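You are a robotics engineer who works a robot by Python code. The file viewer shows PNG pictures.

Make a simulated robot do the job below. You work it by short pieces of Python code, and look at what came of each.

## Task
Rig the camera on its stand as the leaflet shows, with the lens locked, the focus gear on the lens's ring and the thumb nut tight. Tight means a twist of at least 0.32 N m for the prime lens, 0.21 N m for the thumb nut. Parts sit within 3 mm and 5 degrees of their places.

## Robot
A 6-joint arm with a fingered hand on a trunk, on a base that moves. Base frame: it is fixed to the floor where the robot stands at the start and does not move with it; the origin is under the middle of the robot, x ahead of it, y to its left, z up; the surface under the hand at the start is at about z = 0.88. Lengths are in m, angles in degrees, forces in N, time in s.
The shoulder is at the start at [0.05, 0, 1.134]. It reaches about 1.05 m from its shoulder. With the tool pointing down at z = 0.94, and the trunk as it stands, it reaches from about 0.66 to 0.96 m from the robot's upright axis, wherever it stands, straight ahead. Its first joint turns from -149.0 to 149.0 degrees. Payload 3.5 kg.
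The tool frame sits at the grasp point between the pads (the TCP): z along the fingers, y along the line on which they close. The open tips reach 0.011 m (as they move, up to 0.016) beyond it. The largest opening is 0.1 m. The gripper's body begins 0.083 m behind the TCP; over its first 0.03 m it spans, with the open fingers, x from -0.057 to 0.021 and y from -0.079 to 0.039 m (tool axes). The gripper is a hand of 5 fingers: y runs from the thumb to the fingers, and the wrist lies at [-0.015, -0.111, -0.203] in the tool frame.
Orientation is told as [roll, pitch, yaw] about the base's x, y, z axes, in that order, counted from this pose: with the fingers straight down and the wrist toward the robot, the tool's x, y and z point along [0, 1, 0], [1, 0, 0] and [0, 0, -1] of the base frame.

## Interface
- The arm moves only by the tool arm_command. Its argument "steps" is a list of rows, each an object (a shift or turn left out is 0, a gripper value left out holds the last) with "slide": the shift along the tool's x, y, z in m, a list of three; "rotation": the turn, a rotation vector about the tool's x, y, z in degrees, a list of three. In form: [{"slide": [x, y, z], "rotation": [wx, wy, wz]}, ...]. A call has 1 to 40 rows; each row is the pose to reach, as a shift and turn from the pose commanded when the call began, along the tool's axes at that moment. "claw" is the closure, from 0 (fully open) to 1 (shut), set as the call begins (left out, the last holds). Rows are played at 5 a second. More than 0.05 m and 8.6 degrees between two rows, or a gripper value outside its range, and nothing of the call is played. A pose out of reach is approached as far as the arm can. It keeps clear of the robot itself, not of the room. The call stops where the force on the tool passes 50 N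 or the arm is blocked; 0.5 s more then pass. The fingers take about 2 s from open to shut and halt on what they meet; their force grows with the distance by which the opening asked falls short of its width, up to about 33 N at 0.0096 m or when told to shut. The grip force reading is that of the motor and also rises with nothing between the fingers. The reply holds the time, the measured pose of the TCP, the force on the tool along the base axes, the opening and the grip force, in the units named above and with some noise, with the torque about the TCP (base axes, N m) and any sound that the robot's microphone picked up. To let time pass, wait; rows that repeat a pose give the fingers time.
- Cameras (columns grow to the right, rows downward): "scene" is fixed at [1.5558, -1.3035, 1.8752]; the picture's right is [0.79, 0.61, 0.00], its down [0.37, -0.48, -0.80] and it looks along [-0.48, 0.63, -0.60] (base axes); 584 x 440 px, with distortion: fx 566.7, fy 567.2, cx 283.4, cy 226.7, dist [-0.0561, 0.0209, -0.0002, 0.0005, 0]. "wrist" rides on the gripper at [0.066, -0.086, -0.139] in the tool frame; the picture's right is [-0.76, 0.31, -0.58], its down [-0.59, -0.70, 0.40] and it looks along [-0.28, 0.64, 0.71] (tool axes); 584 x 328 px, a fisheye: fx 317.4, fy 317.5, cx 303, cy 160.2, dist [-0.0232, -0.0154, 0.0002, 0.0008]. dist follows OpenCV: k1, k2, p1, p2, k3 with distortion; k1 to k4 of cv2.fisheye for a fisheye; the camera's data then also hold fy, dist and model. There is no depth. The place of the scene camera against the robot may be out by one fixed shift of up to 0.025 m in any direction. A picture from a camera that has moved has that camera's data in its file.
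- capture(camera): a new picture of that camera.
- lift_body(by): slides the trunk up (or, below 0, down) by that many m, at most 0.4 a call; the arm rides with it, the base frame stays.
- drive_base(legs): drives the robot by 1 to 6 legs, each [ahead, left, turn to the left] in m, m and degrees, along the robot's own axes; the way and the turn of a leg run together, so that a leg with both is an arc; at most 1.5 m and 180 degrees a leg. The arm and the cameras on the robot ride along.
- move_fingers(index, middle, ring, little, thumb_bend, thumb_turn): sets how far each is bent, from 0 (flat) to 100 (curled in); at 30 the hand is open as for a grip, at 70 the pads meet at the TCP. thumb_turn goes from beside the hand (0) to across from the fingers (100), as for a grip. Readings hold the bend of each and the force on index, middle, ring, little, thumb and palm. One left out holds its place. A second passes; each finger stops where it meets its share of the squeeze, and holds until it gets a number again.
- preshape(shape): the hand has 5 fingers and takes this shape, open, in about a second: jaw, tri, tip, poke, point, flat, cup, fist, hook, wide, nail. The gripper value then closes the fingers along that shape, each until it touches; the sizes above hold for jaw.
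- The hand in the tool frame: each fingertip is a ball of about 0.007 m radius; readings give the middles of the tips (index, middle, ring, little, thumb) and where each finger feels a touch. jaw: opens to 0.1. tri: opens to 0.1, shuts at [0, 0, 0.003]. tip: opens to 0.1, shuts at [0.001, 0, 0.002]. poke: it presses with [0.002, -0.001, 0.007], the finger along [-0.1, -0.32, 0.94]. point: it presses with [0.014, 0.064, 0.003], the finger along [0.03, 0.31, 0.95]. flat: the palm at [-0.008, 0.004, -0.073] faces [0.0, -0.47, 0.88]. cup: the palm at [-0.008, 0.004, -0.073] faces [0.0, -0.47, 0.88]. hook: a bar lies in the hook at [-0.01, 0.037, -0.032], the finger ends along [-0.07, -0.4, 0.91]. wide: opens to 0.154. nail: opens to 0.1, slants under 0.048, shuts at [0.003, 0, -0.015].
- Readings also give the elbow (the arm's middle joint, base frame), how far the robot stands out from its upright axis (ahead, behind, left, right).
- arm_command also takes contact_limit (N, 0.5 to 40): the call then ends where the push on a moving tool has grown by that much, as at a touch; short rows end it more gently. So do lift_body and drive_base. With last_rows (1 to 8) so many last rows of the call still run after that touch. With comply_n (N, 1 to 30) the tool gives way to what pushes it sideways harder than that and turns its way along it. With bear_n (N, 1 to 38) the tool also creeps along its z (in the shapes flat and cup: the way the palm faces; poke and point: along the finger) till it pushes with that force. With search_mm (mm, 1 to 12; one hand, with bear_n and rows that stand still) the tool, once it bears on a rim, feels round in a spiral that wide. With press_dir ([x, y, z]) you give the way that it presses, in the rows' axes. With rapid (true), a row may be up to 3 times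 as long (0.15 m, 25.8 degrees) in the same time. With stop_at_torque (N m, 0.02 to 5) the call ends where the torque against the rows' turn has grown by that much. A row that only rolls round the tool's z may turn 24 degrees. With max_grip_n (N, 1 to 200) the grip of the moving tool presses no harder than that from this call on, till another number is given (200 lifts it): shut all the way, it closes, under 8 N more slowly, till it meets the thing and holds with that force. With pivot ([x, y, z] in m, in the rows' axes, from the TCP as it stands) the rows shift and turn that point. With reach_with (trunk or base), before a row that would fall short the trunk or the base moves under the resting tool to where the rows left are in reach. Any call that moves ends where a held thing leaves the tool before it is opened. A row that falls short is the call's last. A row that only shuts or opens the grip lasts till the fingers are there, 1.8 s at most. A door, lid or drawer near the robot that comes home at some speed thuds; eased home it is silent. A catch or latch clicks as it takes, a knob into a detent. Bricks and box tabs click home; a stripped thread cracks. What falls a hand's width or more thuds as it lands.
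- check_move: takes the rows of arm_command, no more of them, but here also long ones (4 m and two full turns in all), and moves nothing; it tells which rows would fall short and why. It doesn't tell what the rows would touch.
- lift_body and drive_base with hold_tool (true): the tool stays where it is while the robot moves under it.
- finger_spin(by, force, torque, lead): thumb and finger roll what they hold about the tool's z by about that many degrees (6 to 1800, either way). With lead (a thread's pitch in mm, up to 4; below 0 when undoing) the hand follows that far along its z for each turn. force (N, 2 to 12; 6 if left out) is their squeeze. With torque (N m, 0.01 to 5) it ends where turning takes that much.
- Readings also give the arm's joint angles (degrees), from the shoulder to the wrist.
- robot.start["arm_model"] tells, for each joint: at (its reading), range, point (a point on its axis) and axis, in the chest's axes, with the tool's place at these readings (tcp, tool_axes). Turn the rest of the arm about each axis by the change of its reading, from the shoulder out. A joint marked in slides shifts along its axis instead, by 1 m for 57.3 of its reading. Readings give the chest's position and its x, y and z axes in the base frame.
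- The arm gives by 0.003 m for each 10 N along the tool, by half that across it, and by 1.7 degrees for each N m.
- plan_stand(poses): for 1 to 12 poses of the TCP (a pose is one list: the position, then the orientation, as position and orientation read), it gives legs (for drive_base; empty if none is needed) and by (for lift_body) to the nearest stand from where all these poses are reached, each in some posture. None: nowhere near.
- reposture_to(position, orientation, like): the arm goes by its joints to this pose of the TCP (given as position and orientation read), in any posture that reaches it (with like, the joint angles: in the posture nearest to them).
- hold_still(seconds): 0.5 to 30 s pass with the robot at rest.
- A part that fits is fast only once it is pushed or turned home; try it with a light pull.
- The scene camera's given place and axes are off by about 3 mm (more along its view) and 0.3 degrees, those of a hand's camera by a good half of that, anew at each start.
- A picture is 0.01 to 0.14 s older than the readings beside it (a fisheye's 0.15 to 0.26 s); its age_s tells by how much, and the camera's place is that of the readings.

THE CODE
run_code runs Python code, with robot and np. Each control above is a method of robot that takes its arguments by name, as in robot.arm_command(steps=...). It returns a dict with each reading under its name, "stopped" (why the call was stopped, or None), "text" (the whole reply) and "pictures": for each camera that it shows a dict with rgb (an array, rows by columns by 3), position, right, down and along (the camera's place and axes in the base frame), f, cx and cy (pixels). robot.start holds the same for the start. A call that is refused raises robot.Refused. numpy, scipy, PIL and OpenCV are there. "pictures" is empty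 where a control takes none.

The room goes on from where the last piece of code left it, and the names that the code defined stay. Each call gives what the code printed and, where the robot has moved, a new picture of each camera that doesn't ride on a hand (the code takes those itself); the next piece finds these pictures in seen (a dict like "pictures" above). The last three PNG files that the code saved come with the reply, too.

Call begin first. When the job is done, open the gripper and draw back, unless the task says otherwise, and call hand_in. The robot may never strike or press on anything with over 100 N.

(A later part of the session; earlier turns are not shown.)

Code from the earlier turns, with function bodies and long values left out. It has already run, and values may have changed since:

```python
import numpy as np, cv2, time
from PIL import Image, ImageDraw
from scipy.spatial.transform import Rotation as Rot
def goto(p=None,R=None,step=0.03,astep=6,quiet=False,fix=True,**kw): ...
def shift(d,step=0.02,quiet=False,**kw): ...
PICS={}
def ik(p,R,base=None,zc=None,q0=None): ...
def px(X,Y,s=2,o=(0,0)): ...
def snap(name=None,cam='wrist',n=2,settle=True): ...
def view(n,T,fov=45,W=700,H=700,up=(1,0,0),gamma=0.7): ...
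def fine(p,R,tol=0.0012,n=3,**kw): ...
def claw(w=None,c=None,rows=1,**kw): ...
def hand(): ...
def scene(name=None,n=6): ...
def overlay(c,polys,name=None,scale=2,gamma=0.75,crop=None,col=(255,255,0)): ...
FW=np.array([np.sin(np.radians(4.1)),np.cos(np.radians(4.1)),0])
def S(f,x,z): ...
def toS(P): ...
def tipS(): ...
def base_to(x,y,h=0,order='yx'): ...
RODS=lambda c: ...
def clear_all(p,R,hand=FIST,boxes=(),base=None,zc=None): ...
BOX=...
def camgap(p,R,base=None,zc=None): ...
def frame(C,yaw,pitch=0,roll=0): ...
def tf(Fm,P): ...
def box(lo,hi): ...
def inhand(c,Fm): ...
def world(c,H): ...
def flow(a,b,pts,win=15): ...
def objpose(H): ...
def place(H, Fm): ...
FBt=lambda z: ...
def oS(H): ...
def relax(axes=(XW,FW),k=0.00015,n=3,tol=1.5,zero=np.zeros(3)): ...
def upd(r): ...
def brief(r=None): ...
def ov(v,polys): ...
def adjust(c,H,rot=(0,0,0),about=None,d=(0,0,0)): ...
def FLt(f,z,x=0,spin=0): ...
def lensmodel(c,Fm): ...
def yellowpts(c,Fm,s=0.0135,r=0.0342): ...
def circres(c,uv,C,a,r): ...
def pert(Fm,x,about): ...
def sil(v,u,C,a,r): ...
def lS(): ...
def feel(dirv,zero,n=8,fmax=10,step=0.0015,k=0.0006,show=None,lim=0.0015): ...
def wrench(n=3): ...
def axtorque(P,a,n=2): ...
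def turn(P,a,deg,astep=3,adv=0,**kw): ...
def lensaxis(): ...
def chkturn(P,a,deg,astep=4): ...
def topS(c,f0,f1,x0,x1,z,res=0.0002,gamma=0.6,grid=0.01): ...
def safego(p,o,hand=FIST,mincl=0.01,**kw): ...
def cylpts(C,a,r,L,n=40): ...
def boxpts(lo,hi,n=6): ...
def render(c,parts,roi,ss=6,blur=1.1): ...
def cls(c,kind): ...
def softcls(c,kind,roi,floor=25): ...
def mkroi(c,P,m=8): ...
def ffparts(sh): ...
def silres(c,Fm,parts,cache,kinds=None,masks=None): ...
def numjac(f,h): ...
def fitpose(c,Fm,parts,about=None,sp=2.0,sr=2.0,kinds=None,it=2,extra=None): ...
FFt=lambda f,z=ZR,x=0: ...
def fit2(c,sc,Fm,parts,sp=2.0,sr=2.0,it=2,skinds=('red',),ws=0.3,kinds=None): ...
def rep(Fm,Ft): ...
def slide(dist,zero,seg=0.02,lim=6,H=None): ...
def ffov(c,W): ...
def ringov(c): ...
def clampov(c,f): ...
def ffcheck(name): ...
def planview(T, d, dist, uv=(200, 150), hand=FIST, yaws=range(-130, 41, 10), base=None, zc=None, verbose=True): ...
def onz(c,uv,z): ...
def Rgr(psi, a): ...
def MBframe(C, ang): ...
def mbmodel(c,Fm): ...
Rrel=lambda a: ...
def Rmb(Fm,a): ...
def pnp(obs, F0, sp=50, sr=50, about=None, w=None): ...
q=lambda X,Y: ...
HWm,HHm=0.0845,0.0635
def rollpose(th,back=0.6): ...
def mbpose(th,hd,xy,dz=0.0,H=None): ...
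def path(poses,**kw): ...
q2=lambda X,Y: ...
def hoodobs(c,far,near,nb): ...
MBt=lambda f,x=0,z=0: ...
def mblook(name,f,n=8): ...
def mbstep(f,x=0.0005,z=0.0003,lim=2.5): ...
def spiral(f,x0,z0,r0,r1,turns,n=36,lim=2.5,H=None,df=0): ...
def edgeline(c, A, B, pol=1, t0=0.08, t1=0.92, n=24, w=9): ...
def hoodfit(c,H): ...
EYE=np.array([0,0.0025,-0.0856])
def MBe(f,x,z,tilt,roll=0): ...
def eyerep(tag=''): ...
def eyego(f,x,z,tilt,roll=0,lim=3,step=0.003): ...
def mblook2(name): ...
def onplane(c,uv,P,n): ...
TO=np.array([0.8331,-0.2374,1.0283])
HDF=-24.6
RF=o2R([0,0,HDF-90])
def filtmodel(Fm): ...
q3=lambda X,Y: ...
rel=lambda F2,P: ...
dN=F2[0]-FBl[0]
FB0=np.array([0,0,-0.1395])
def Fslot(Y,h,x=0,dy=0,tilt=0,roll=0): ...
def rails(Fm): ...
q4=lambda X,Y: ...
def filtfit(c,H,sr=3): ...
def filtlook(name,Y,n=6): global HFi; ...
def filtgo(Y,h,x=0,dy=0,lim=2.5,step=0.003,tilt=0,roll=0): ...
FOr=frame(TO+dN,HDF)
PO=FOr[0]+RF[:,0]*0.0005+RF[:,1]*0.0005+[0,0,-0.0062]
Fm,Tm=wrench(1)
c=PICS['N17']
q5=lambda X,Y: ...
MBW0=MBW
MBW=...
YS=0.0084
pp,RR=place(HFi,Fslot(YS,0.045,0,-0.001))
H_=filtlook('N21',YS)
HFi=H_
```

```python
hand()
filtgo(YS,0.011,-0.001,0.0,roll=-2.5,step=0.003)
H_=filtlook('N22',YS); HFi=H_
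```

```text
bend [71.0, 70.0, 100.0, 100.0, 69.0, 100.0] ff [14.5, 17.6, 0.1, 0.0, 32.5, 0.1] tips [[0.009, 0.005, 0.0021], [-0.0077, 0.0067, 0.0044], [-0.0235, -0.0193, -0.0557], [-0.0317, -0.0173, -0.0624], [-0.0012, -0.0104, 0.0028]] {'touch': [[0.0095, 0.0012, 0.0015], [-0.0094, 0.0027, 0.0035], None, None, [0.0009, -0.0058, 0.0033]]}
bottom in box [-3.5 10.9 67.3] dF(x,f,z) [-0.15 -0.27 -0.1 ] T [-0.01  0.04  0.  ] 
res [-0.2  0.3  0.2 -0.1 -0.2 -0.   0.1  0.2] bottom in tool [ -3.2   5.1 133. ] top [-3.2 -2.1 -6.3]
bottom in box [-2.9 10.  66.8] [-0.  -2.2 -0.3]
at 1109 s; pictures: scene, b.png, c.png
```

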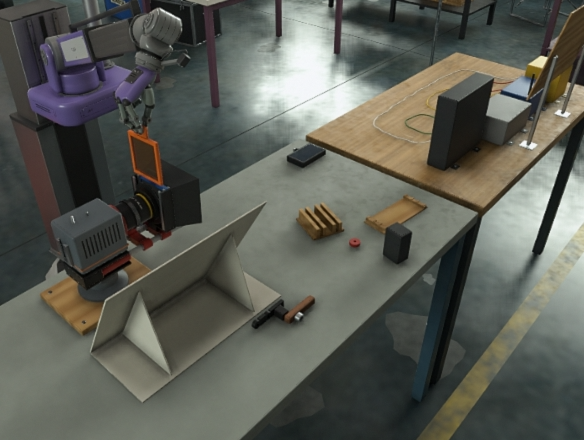

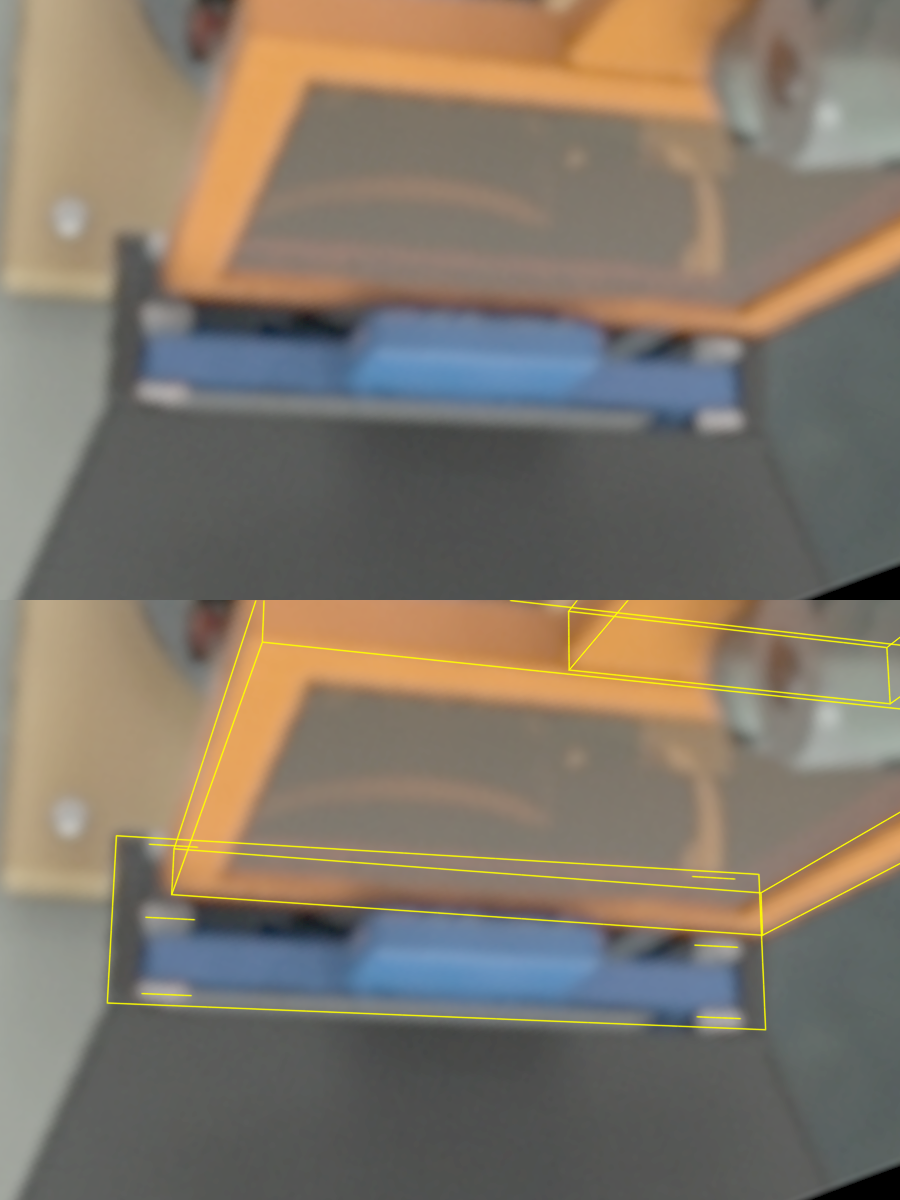

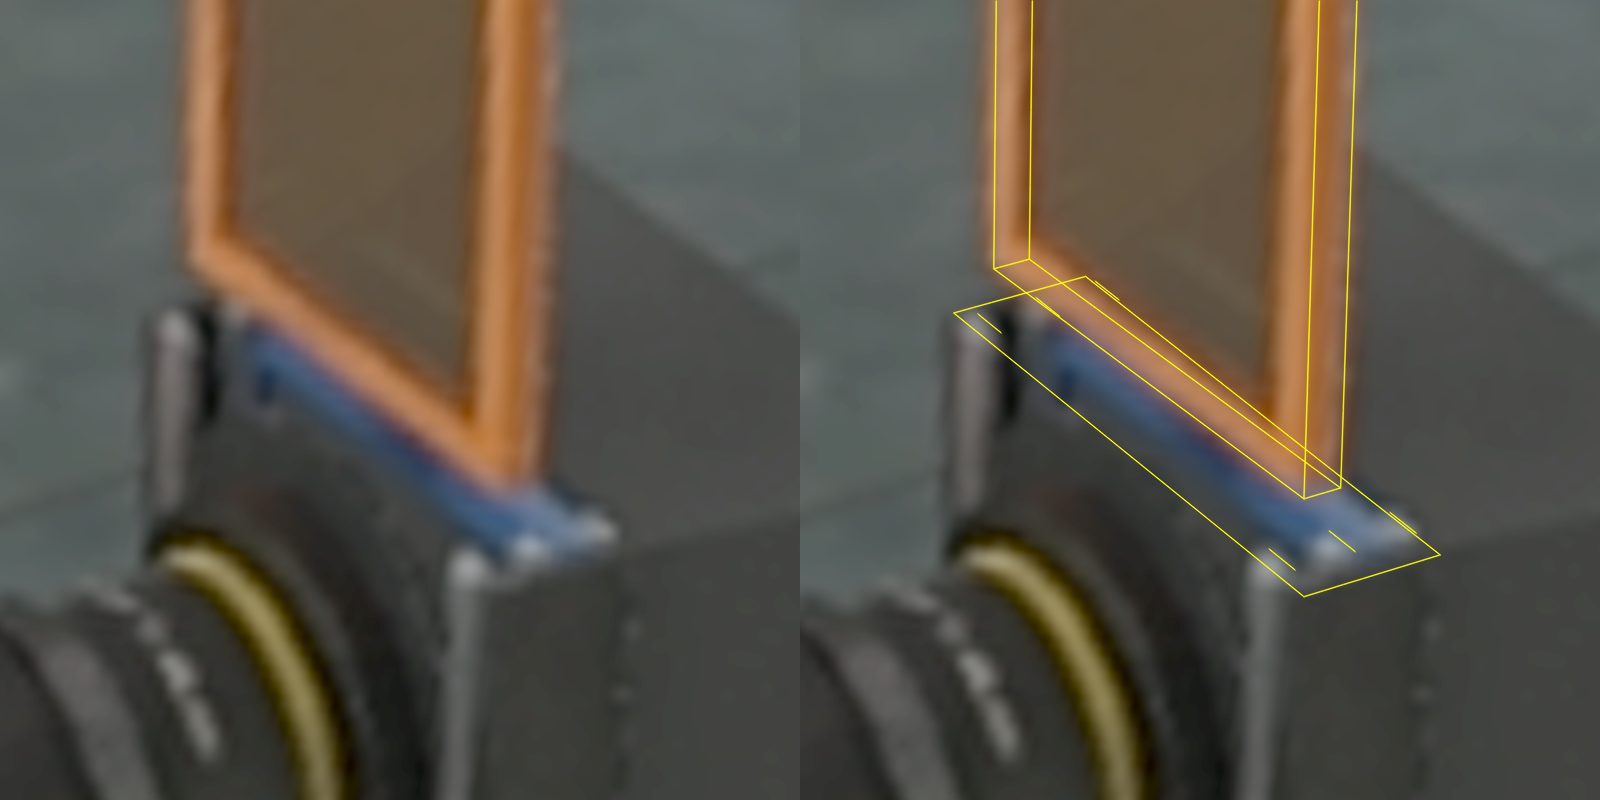

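```python
dF,st=filtgo(YS,0.0,-0.0003,0.0003,roll=-3)
if not st and dF[2]<1.2:
    filtgo(YS,-0.0005,-0.003,0.0003,roll=-3,step=0.002)
    dF,st=filtgo(YS,-0.006,-0.0028,0.0003,roll=-1.5,step=0.002)
if not st and dF[2]<1.2: dF,st=filtgo(YS,-0.018,-0.0016,0.0,roll=0)
H_=filtlook('N23',YS)
```

```text
bottom in box [ 0.9  7.3 56.1] dF(x,f,z) [ 0.12 -0.13  0.88] T [-0.02  0.03  0.01] 
bottom in box [-2.6  9.2 53.9] dF(x,f,z) [ 0.22 -0.03  1.74] T [ 0.04  0.02 -0.02] STOP
bottom in box [-2.7  8.5 53.2] dF(x,f,z) [ 0.67 -0.32  2.9 ] T [-0.    0.01 -0.01] STOP
Traceback (most recent call last):
  File "code188", line 6, in <module>
    H_=filtlook('N23',YS)
  File "code178", line 4, in filtlook
    c=snap(name,n=3); s=scene('s'+name,n=n); H_=filtfit(c,HFi); W=world(c,H_)
                                                ~~~~~~~^^^^^^^
  File "code177", line 11, in filtfit
    Ls.append((edgeline(cc,A_,B_,-pol,t0,t1,n=16,w=7 if it==0 else 3),(A_-W[0])@W[1],(B_-W[0])@W[1]))
               ~~~~~~~~^^^^^^^^^^^^^^^^^^^^^^^^^^^^^^^^^^^^^^^^^^^^^^
  File "code159", line 16, in edgeline
    nrm=np.linalg.svd(rays)[2][-1]; e=np.abs(rays@nrm); rays=rays[e<max(2.5*np.median(e),0.0008)]
        ~~~~~~~~~~~~~^^^^^^
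numpy.linalg.LinAlgError: 1-dimensional array given. Array must be at least two-dimensional
at 1115 s; pictures: scene
```

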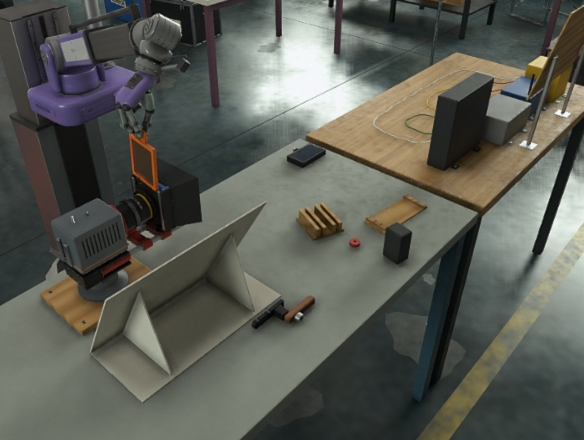

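```python
def filtshow(name,Y):
    c=PICS[name]; s=PICS['s'+name]; W=world(c,HFi)
    v=view(c,tf(MBW,[0,Y,0.055]),fov=36,W=900,H=600,up=-FW,gamma=0.5)
    Image.fromarray(np.vstack([v['rgb'],overlay(v,filtmodel(W)+rails(MBW),scale=1,gamma=1)])).save('b.png')
    v=view(s,S(0.19,0,1.115),fov=7,W=800,H=800,up=(0,0,1),gamma=0.6)
    Image.fromarray(np.hstack([v['rgb'],overlay(v,filtmodel(W)+rails(MBW),scale=1,gamma=1)])).save('c.png')
filtshow('N23',YS); hand()
```

```text
bend [70.0, 71.0, 100.0, 100.0, 69.0, 100.0] ff [15.4, 17.4, 0.1, 0.0, 32.6, 0.0] tips [[0.0064, 0.0054, 0.0029], [-0.008, 0.006, 0.0026], [-0.0235, -0.0193, -0.0557], [-0.0317, -0.0173, -0.0624], [-0.0005, -0.0098, 0.0026]] {'touch': [[0.0075, 0.0024, 0.0012], [-0.0084, 0.0017, 0.0028], None, None, [-0.0002, -0.0059, 0.0028]]}
at 1115 s; pictures: b.png, c.png
```

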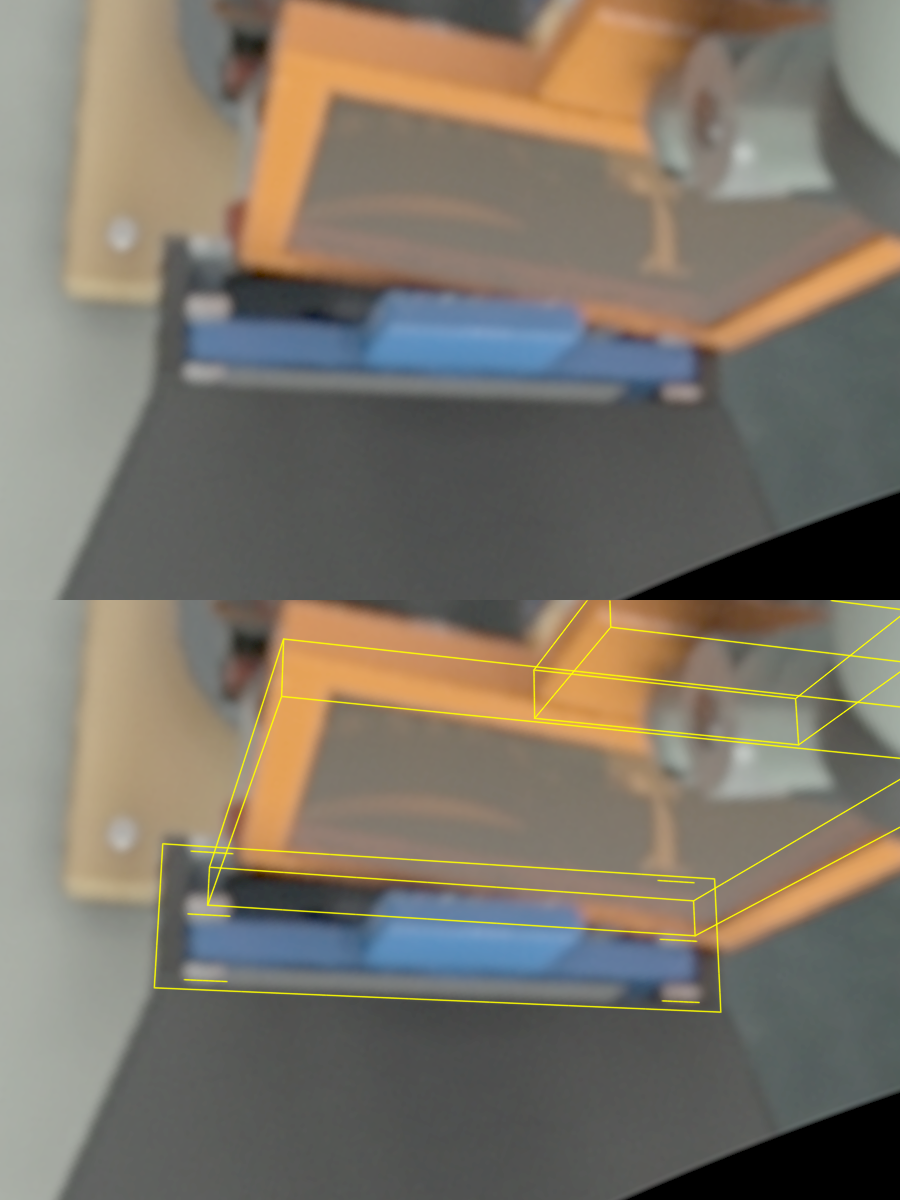

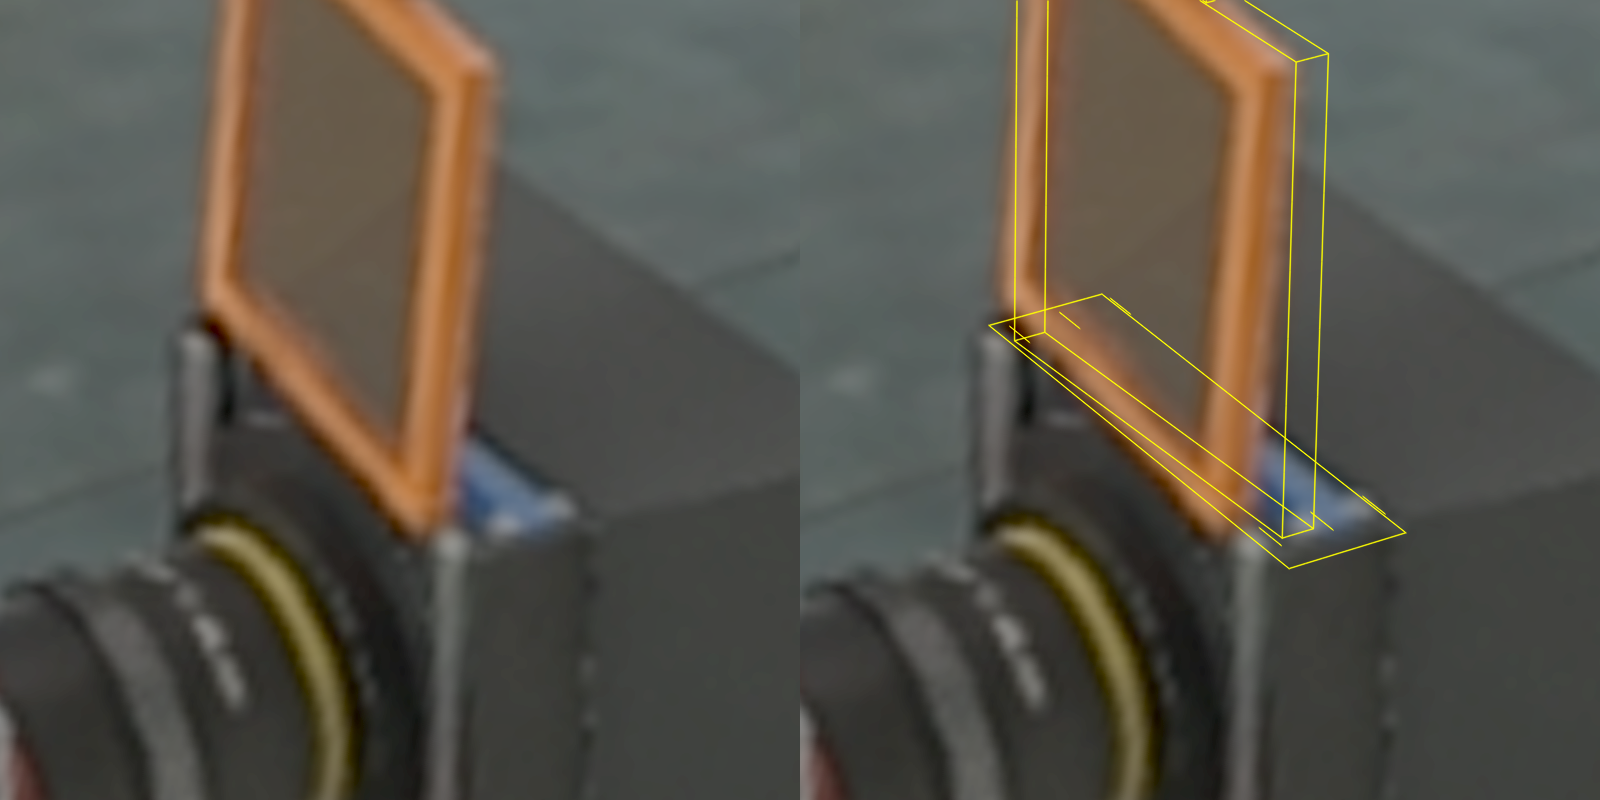

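```python
shift([0,0,0.016],step=0.004); upd(robot.hold_still(seconds=1.0)); hand()
c=snap('N24',n=2,settle=False); PICS['sN24']=scene(n=4)
def filtfit2(c,H):
    best=None
    import io,contextlib
    for yaw in (0,-4,-8,4):
      for rl in (0,3):
        try:
            with contextlib.redirect_stdout(io.StringIO()) as o:
                H0=adjust(c,H,rot=np.array([0,0,yaw])+FW*rl); H1=filtfit(c,H0); H1=filtfit(c,H1)
            res=np.abs(eval(o.getvalue().split('\n')[-2].split('bottom')[0][4:].replace('[ ','[').replace('. ','.0 ').replace('  ',' ').replace('  ',' ').replace(' ]',']').strip().replace(' ',','))).sum()
        except Exception as e: continue
        if best is None or res<best[0]-0.3: best=(res,H1)
        if res<2: break
      if best and best[0]<2: break
    print('res',best[0],'bottom in tool',(tf(best[1],FB0)*1000).round(1),'top',(best[1][0]*1000).round(1),'yaw in tool',np.degrees(np.arctan2(best[1][1][1,0],best[1][1][0,0])).round(1)); return best[1]
HFi=filtfit2(c,HFi); filtshow('N24',YS)
```

```text
t 1116.1 p [0.5745, -0.5732, 1.2563] o [2.6, 0.2, -97.0] F [0.5, 0.9, -1.3] T [-0.01, 0.03, 0.0] w 0.0 ff 33.5 
bend [70.0, 71.0, 100.0, 100.0, 69.0, 100.0] ff [14.2, 17.8, 0.0, 0.0, 32.2, 0.1] tips [[0.0063, 0.0068, 0.0015], [-0.008, 0.006, 0.0026], [-0.0235, -0.0193, -0.0557], [-0.0317, -0.0173, -0.0624], [-0.0009, -0.0099, 0.0031]] {'touch': [[0.0066, 0.0032, 0.0023], [-0.0084, 0.0022, 0.0038], None, None, [-0.0009, -0.0056, 0.0032]]}
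res 0.7000000000000001 bottom in tool [ -6.9   6.6 131.4] top [-1.7 -2.9 -7.7] yaw in tool 3.0
at 1117 s; pictures: scene, b.png, c.png
```

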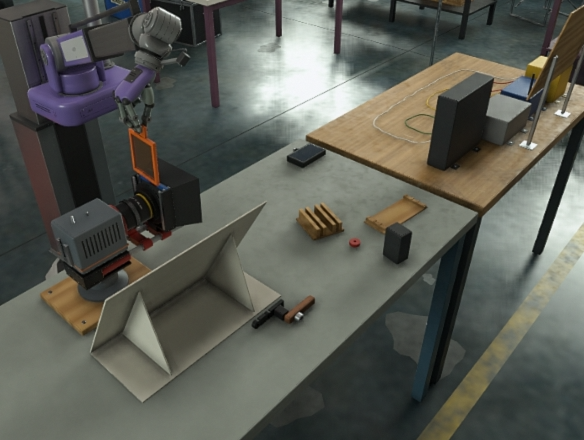

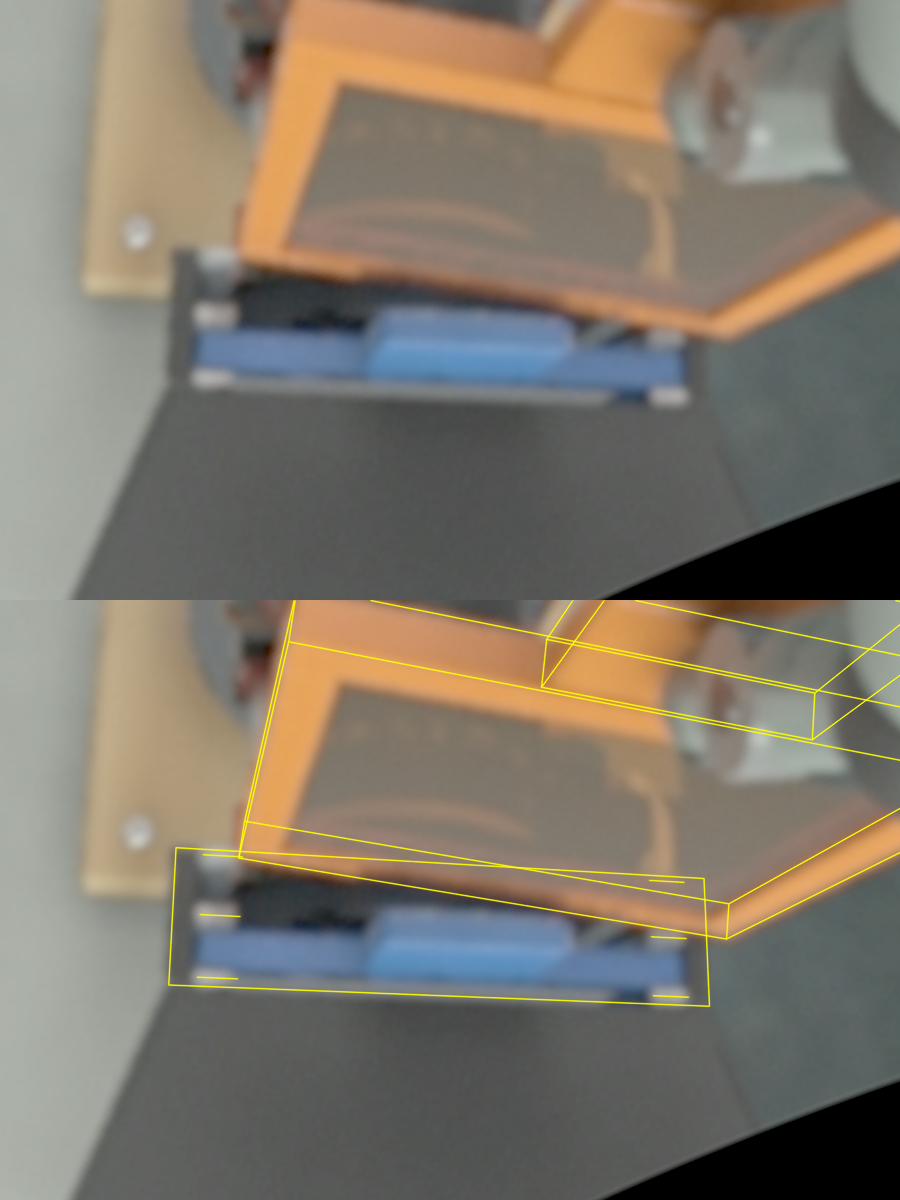

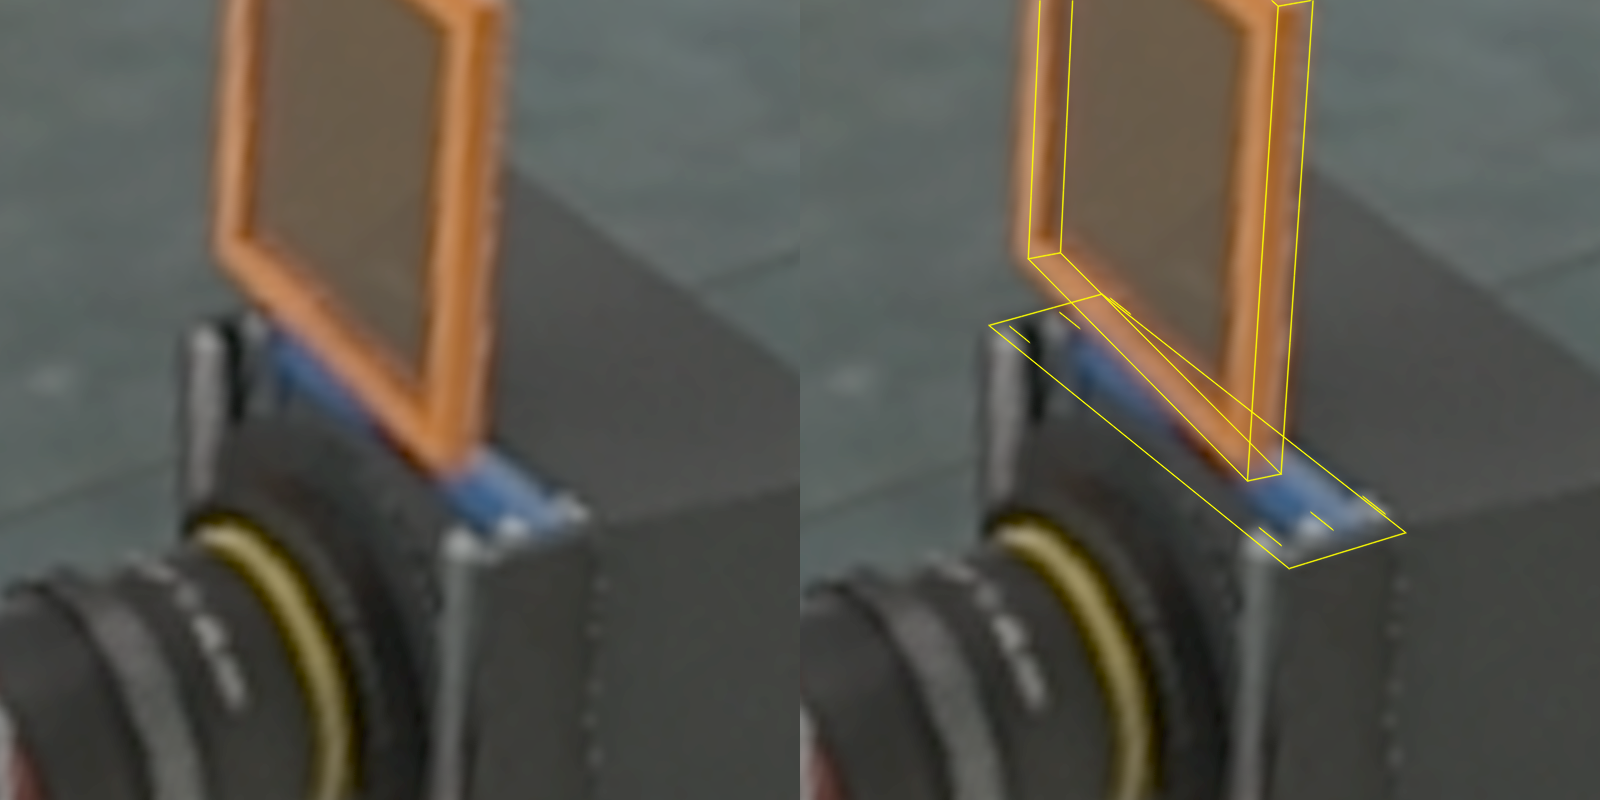

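```python
import inspect
print(brief())
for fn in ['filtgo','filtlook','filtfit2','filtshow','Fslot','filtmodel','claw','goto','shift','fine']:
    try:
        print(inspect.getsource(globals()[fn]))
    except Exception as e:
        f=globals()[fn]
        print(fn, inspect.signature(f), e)
print(HFi)
```

```text
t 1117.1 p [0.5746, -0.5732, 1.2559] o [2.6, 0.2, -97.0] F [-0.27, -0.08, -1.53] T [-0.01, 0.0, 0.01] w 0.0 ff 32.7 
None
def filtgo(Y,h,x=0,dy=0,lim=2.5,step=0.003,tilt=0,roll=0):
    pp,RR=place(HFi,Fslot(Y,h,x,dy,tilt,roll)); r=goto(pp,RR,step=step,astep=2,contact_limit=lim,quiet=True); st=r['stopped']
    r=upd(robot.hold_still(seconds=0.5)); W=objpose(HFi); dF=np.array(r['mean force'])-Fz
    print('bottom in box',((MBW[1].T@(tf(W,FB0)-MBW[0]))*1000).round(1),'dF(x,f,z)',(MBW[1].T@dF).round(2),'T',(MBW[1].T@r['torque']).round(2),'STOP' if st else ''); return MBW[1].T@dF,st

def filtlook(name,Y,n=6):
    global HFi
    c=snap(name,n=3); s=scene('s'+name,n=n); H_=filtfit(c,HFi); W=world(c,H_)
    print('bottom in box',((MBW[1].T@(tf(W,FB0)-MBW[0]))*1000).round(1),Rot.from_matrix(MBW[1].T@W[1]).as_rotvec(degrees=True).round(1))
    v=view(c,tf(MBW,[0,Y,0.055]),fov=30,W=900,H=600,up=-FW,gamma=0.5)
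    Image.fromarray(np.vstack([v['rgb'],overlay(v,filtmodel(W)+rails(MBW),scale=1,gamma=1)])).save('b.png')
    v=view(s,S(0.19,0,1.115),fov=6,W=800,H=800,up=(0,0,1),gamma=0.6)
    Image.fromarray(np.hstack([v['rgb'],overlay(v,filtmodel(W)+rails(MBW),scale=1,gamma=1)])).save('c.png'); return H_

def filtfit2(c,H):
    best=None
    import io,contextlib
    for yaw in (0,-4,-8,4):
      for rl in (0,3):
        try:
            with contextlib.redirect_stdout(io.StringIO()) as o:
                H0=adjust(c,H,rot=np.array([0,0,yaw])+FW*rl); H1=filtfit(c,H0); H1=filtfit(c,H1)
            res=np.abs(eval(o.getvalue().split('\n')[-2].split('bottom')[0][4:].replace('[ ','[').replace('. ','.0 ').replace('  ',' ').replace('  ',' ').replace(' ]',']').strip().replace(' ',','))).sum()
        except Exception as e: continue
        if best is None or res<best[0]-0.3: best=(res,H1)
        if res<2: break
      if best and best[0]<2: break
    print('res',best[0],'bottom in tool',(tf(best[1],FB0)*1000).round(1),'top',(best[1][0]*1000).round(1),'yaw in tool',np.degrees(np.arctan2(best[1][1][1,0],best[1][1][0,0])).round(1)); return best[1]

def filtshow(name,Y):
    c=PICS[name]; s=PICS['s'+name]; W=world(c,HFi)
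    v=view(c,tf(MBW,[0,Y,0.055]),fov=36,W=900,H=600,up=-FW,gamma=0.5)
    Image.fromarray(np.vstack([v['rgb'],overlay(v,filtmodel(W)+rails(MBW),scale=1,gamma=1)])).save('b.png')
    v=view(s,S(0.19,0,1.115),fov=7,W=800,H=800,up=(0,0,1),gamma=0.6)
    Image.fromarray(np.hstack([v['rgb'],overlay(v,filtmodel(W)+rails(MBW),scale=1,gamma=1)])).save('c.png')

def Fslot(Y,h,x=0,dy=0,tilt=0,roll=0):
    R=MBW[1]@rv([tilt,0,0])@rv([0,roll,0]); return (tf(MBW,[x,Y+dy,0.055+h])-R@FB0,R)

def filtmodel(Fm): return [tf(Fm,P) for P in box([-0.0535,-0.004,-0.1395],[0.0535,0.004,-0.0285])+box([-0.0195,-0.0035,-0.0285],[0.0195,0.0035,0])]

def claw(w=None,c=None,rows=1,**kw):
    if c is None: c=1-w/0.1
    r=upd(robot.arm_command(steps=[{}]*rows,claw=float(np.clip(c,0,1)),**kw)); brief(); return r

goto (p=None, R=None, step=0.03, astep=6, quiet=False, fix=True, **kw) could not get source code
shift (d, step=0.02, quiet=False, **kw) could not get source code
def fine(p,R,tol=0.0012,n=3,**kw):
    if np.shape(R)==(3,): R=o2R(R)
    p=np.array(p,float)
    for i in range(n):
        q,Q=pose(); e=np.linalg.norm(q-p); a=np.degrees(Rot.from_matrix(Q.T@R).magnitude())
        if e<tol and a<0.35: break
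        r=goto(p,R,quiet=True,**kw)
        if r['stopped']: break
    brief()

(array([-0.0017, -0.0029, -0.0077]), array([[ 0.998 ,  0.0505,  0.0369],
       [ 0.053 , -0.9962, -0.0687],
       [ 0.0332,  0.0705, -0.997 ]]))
at 1117 s; pictures: none, as the robot has not moved
```

```python
filtgo(YS,0.009,-0.001,0,roll=-2)
H_=filtlook('N25',YS)
print(H_, FB0, MBW)
```

```text
bottom in box [-4.4  9.1 65.6] dF(x,f,z) [ 0.35 -0.08  0.1 ] T [-0.01  0.01  0.01] 
res [ 1.1 -1.1 -0.1  0.1 -0.6  0.4  0.3 -0.4] bottom in tool [-12.2   6.6 130.7] top [-3.9 -0.1 -8.4]
bottom in box [-8.8  7.7 65.9] [ 1.  -0.6  3.6]
(array([-0.0039, -0.0001, -0.0084]), array([[ 0.9981, -0.0164,  0.0597],
       [-0.0135, -0.9987, -0.0484],
       [ 0.0604,  0.0475, -0.997 ]])) [ 0.      0.     -0.1395] (array([ 0.5788, -0.5906,  1.0551]), array([[ 0.9979,  0.0642,  0.0007],
       [-0.0642,  0.9966,  0.0512],
       [ 0.0026, -0.0511,  0.9987]]))
at 1119 s; pictures: scene, b.png, c.png
```

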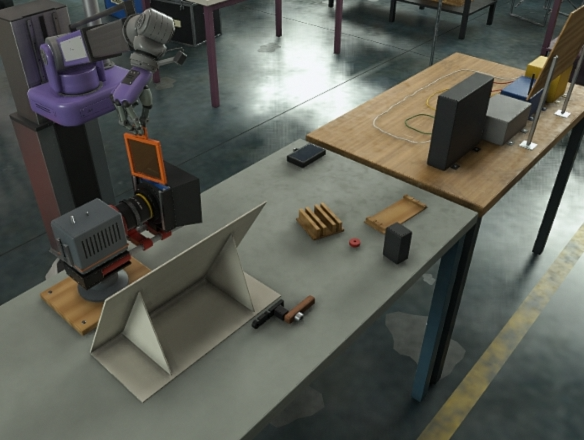

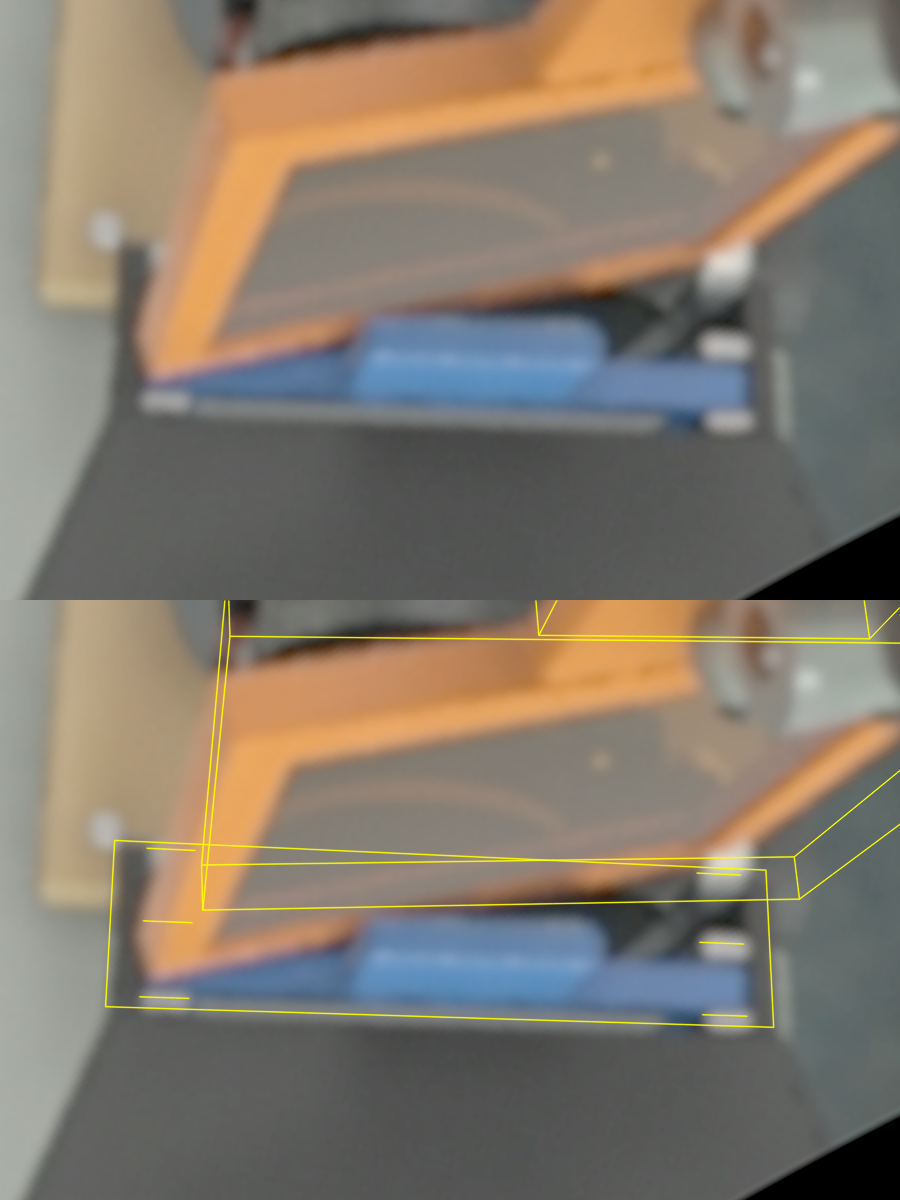

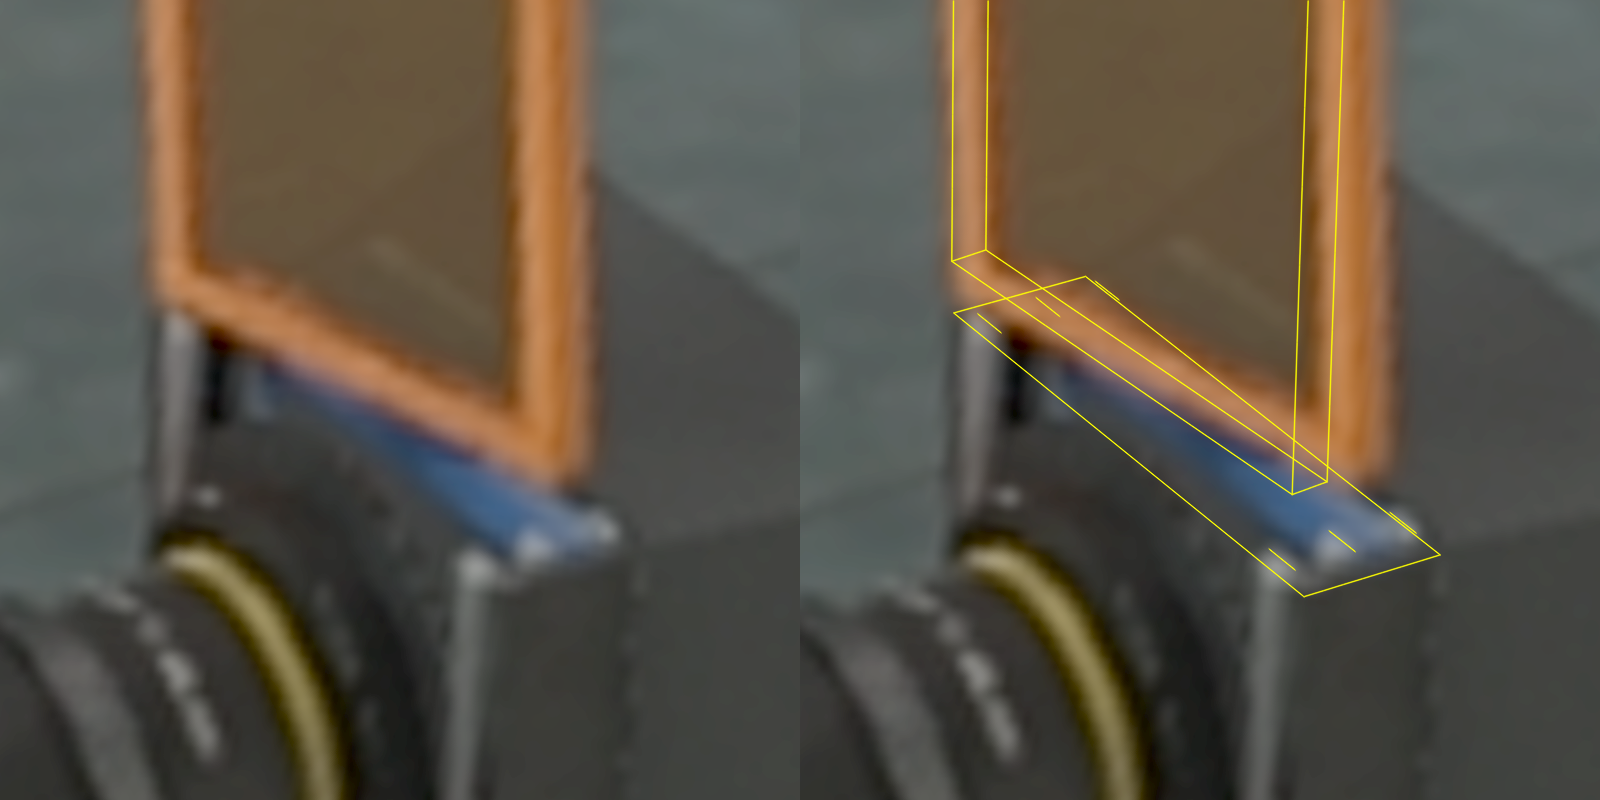

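```python
hand()
c=PICS['N25']
Image.fromarray(c['rgb']).resize((1752,984),Image.LANCZOS).save('a.png')
H2=filtfit2(c,HFi); W=world(c,H2)
print(((MBW[1].T@(tf(W,FB0)-MBW[0]))*1000).round(1),Rot.from_matrix(MBW[1].T@W[1]).as_rotvec(degrees=True).round(1))
Hkeep=HFi; HFi=H2; filtshow('N25',YS); HFi=Hkeep
```

```text
bend [70.0, 69.0, 100.0, 100.0, 69.0, 100.0] ff [8.4, 20.0, 0.1, 0.0, 28.0, 0.0] tips [[0.0089, 0.0059, 0.0018], [-0.0089, 0.0064, 0.0043], [-0.0235, -0.0193, -0.0557], [-0.0317, -0.0173, -0.0624], [-0.0028, -0.0099, 0.0032]] {'touch': [[0.0083, 0.0007, 0.0018], [-0.0088, 0.0036, 0.0041], None, None, [-0.003, -0.005, 0.0019]]}
code159:13: RuntimeWarning: invalid value encountered in scalar divide
  ww=np.clip(gr[k-4:k+5]-gr[k]*0.6,0,None); rays.append(ray(c,a+b*(ww@ss[k-4:k+5]/ww.sum())))
res 3.1 bottom in tool [-12.1   2.8 124.7] top [ -3.1  -7.5 -14.1] yaw in tool 2.1
[-9.3 11.1 72.1] [-0.5 -0.3  0.8]
at 1119 s; pictures: a.png, b.png, c.png
```

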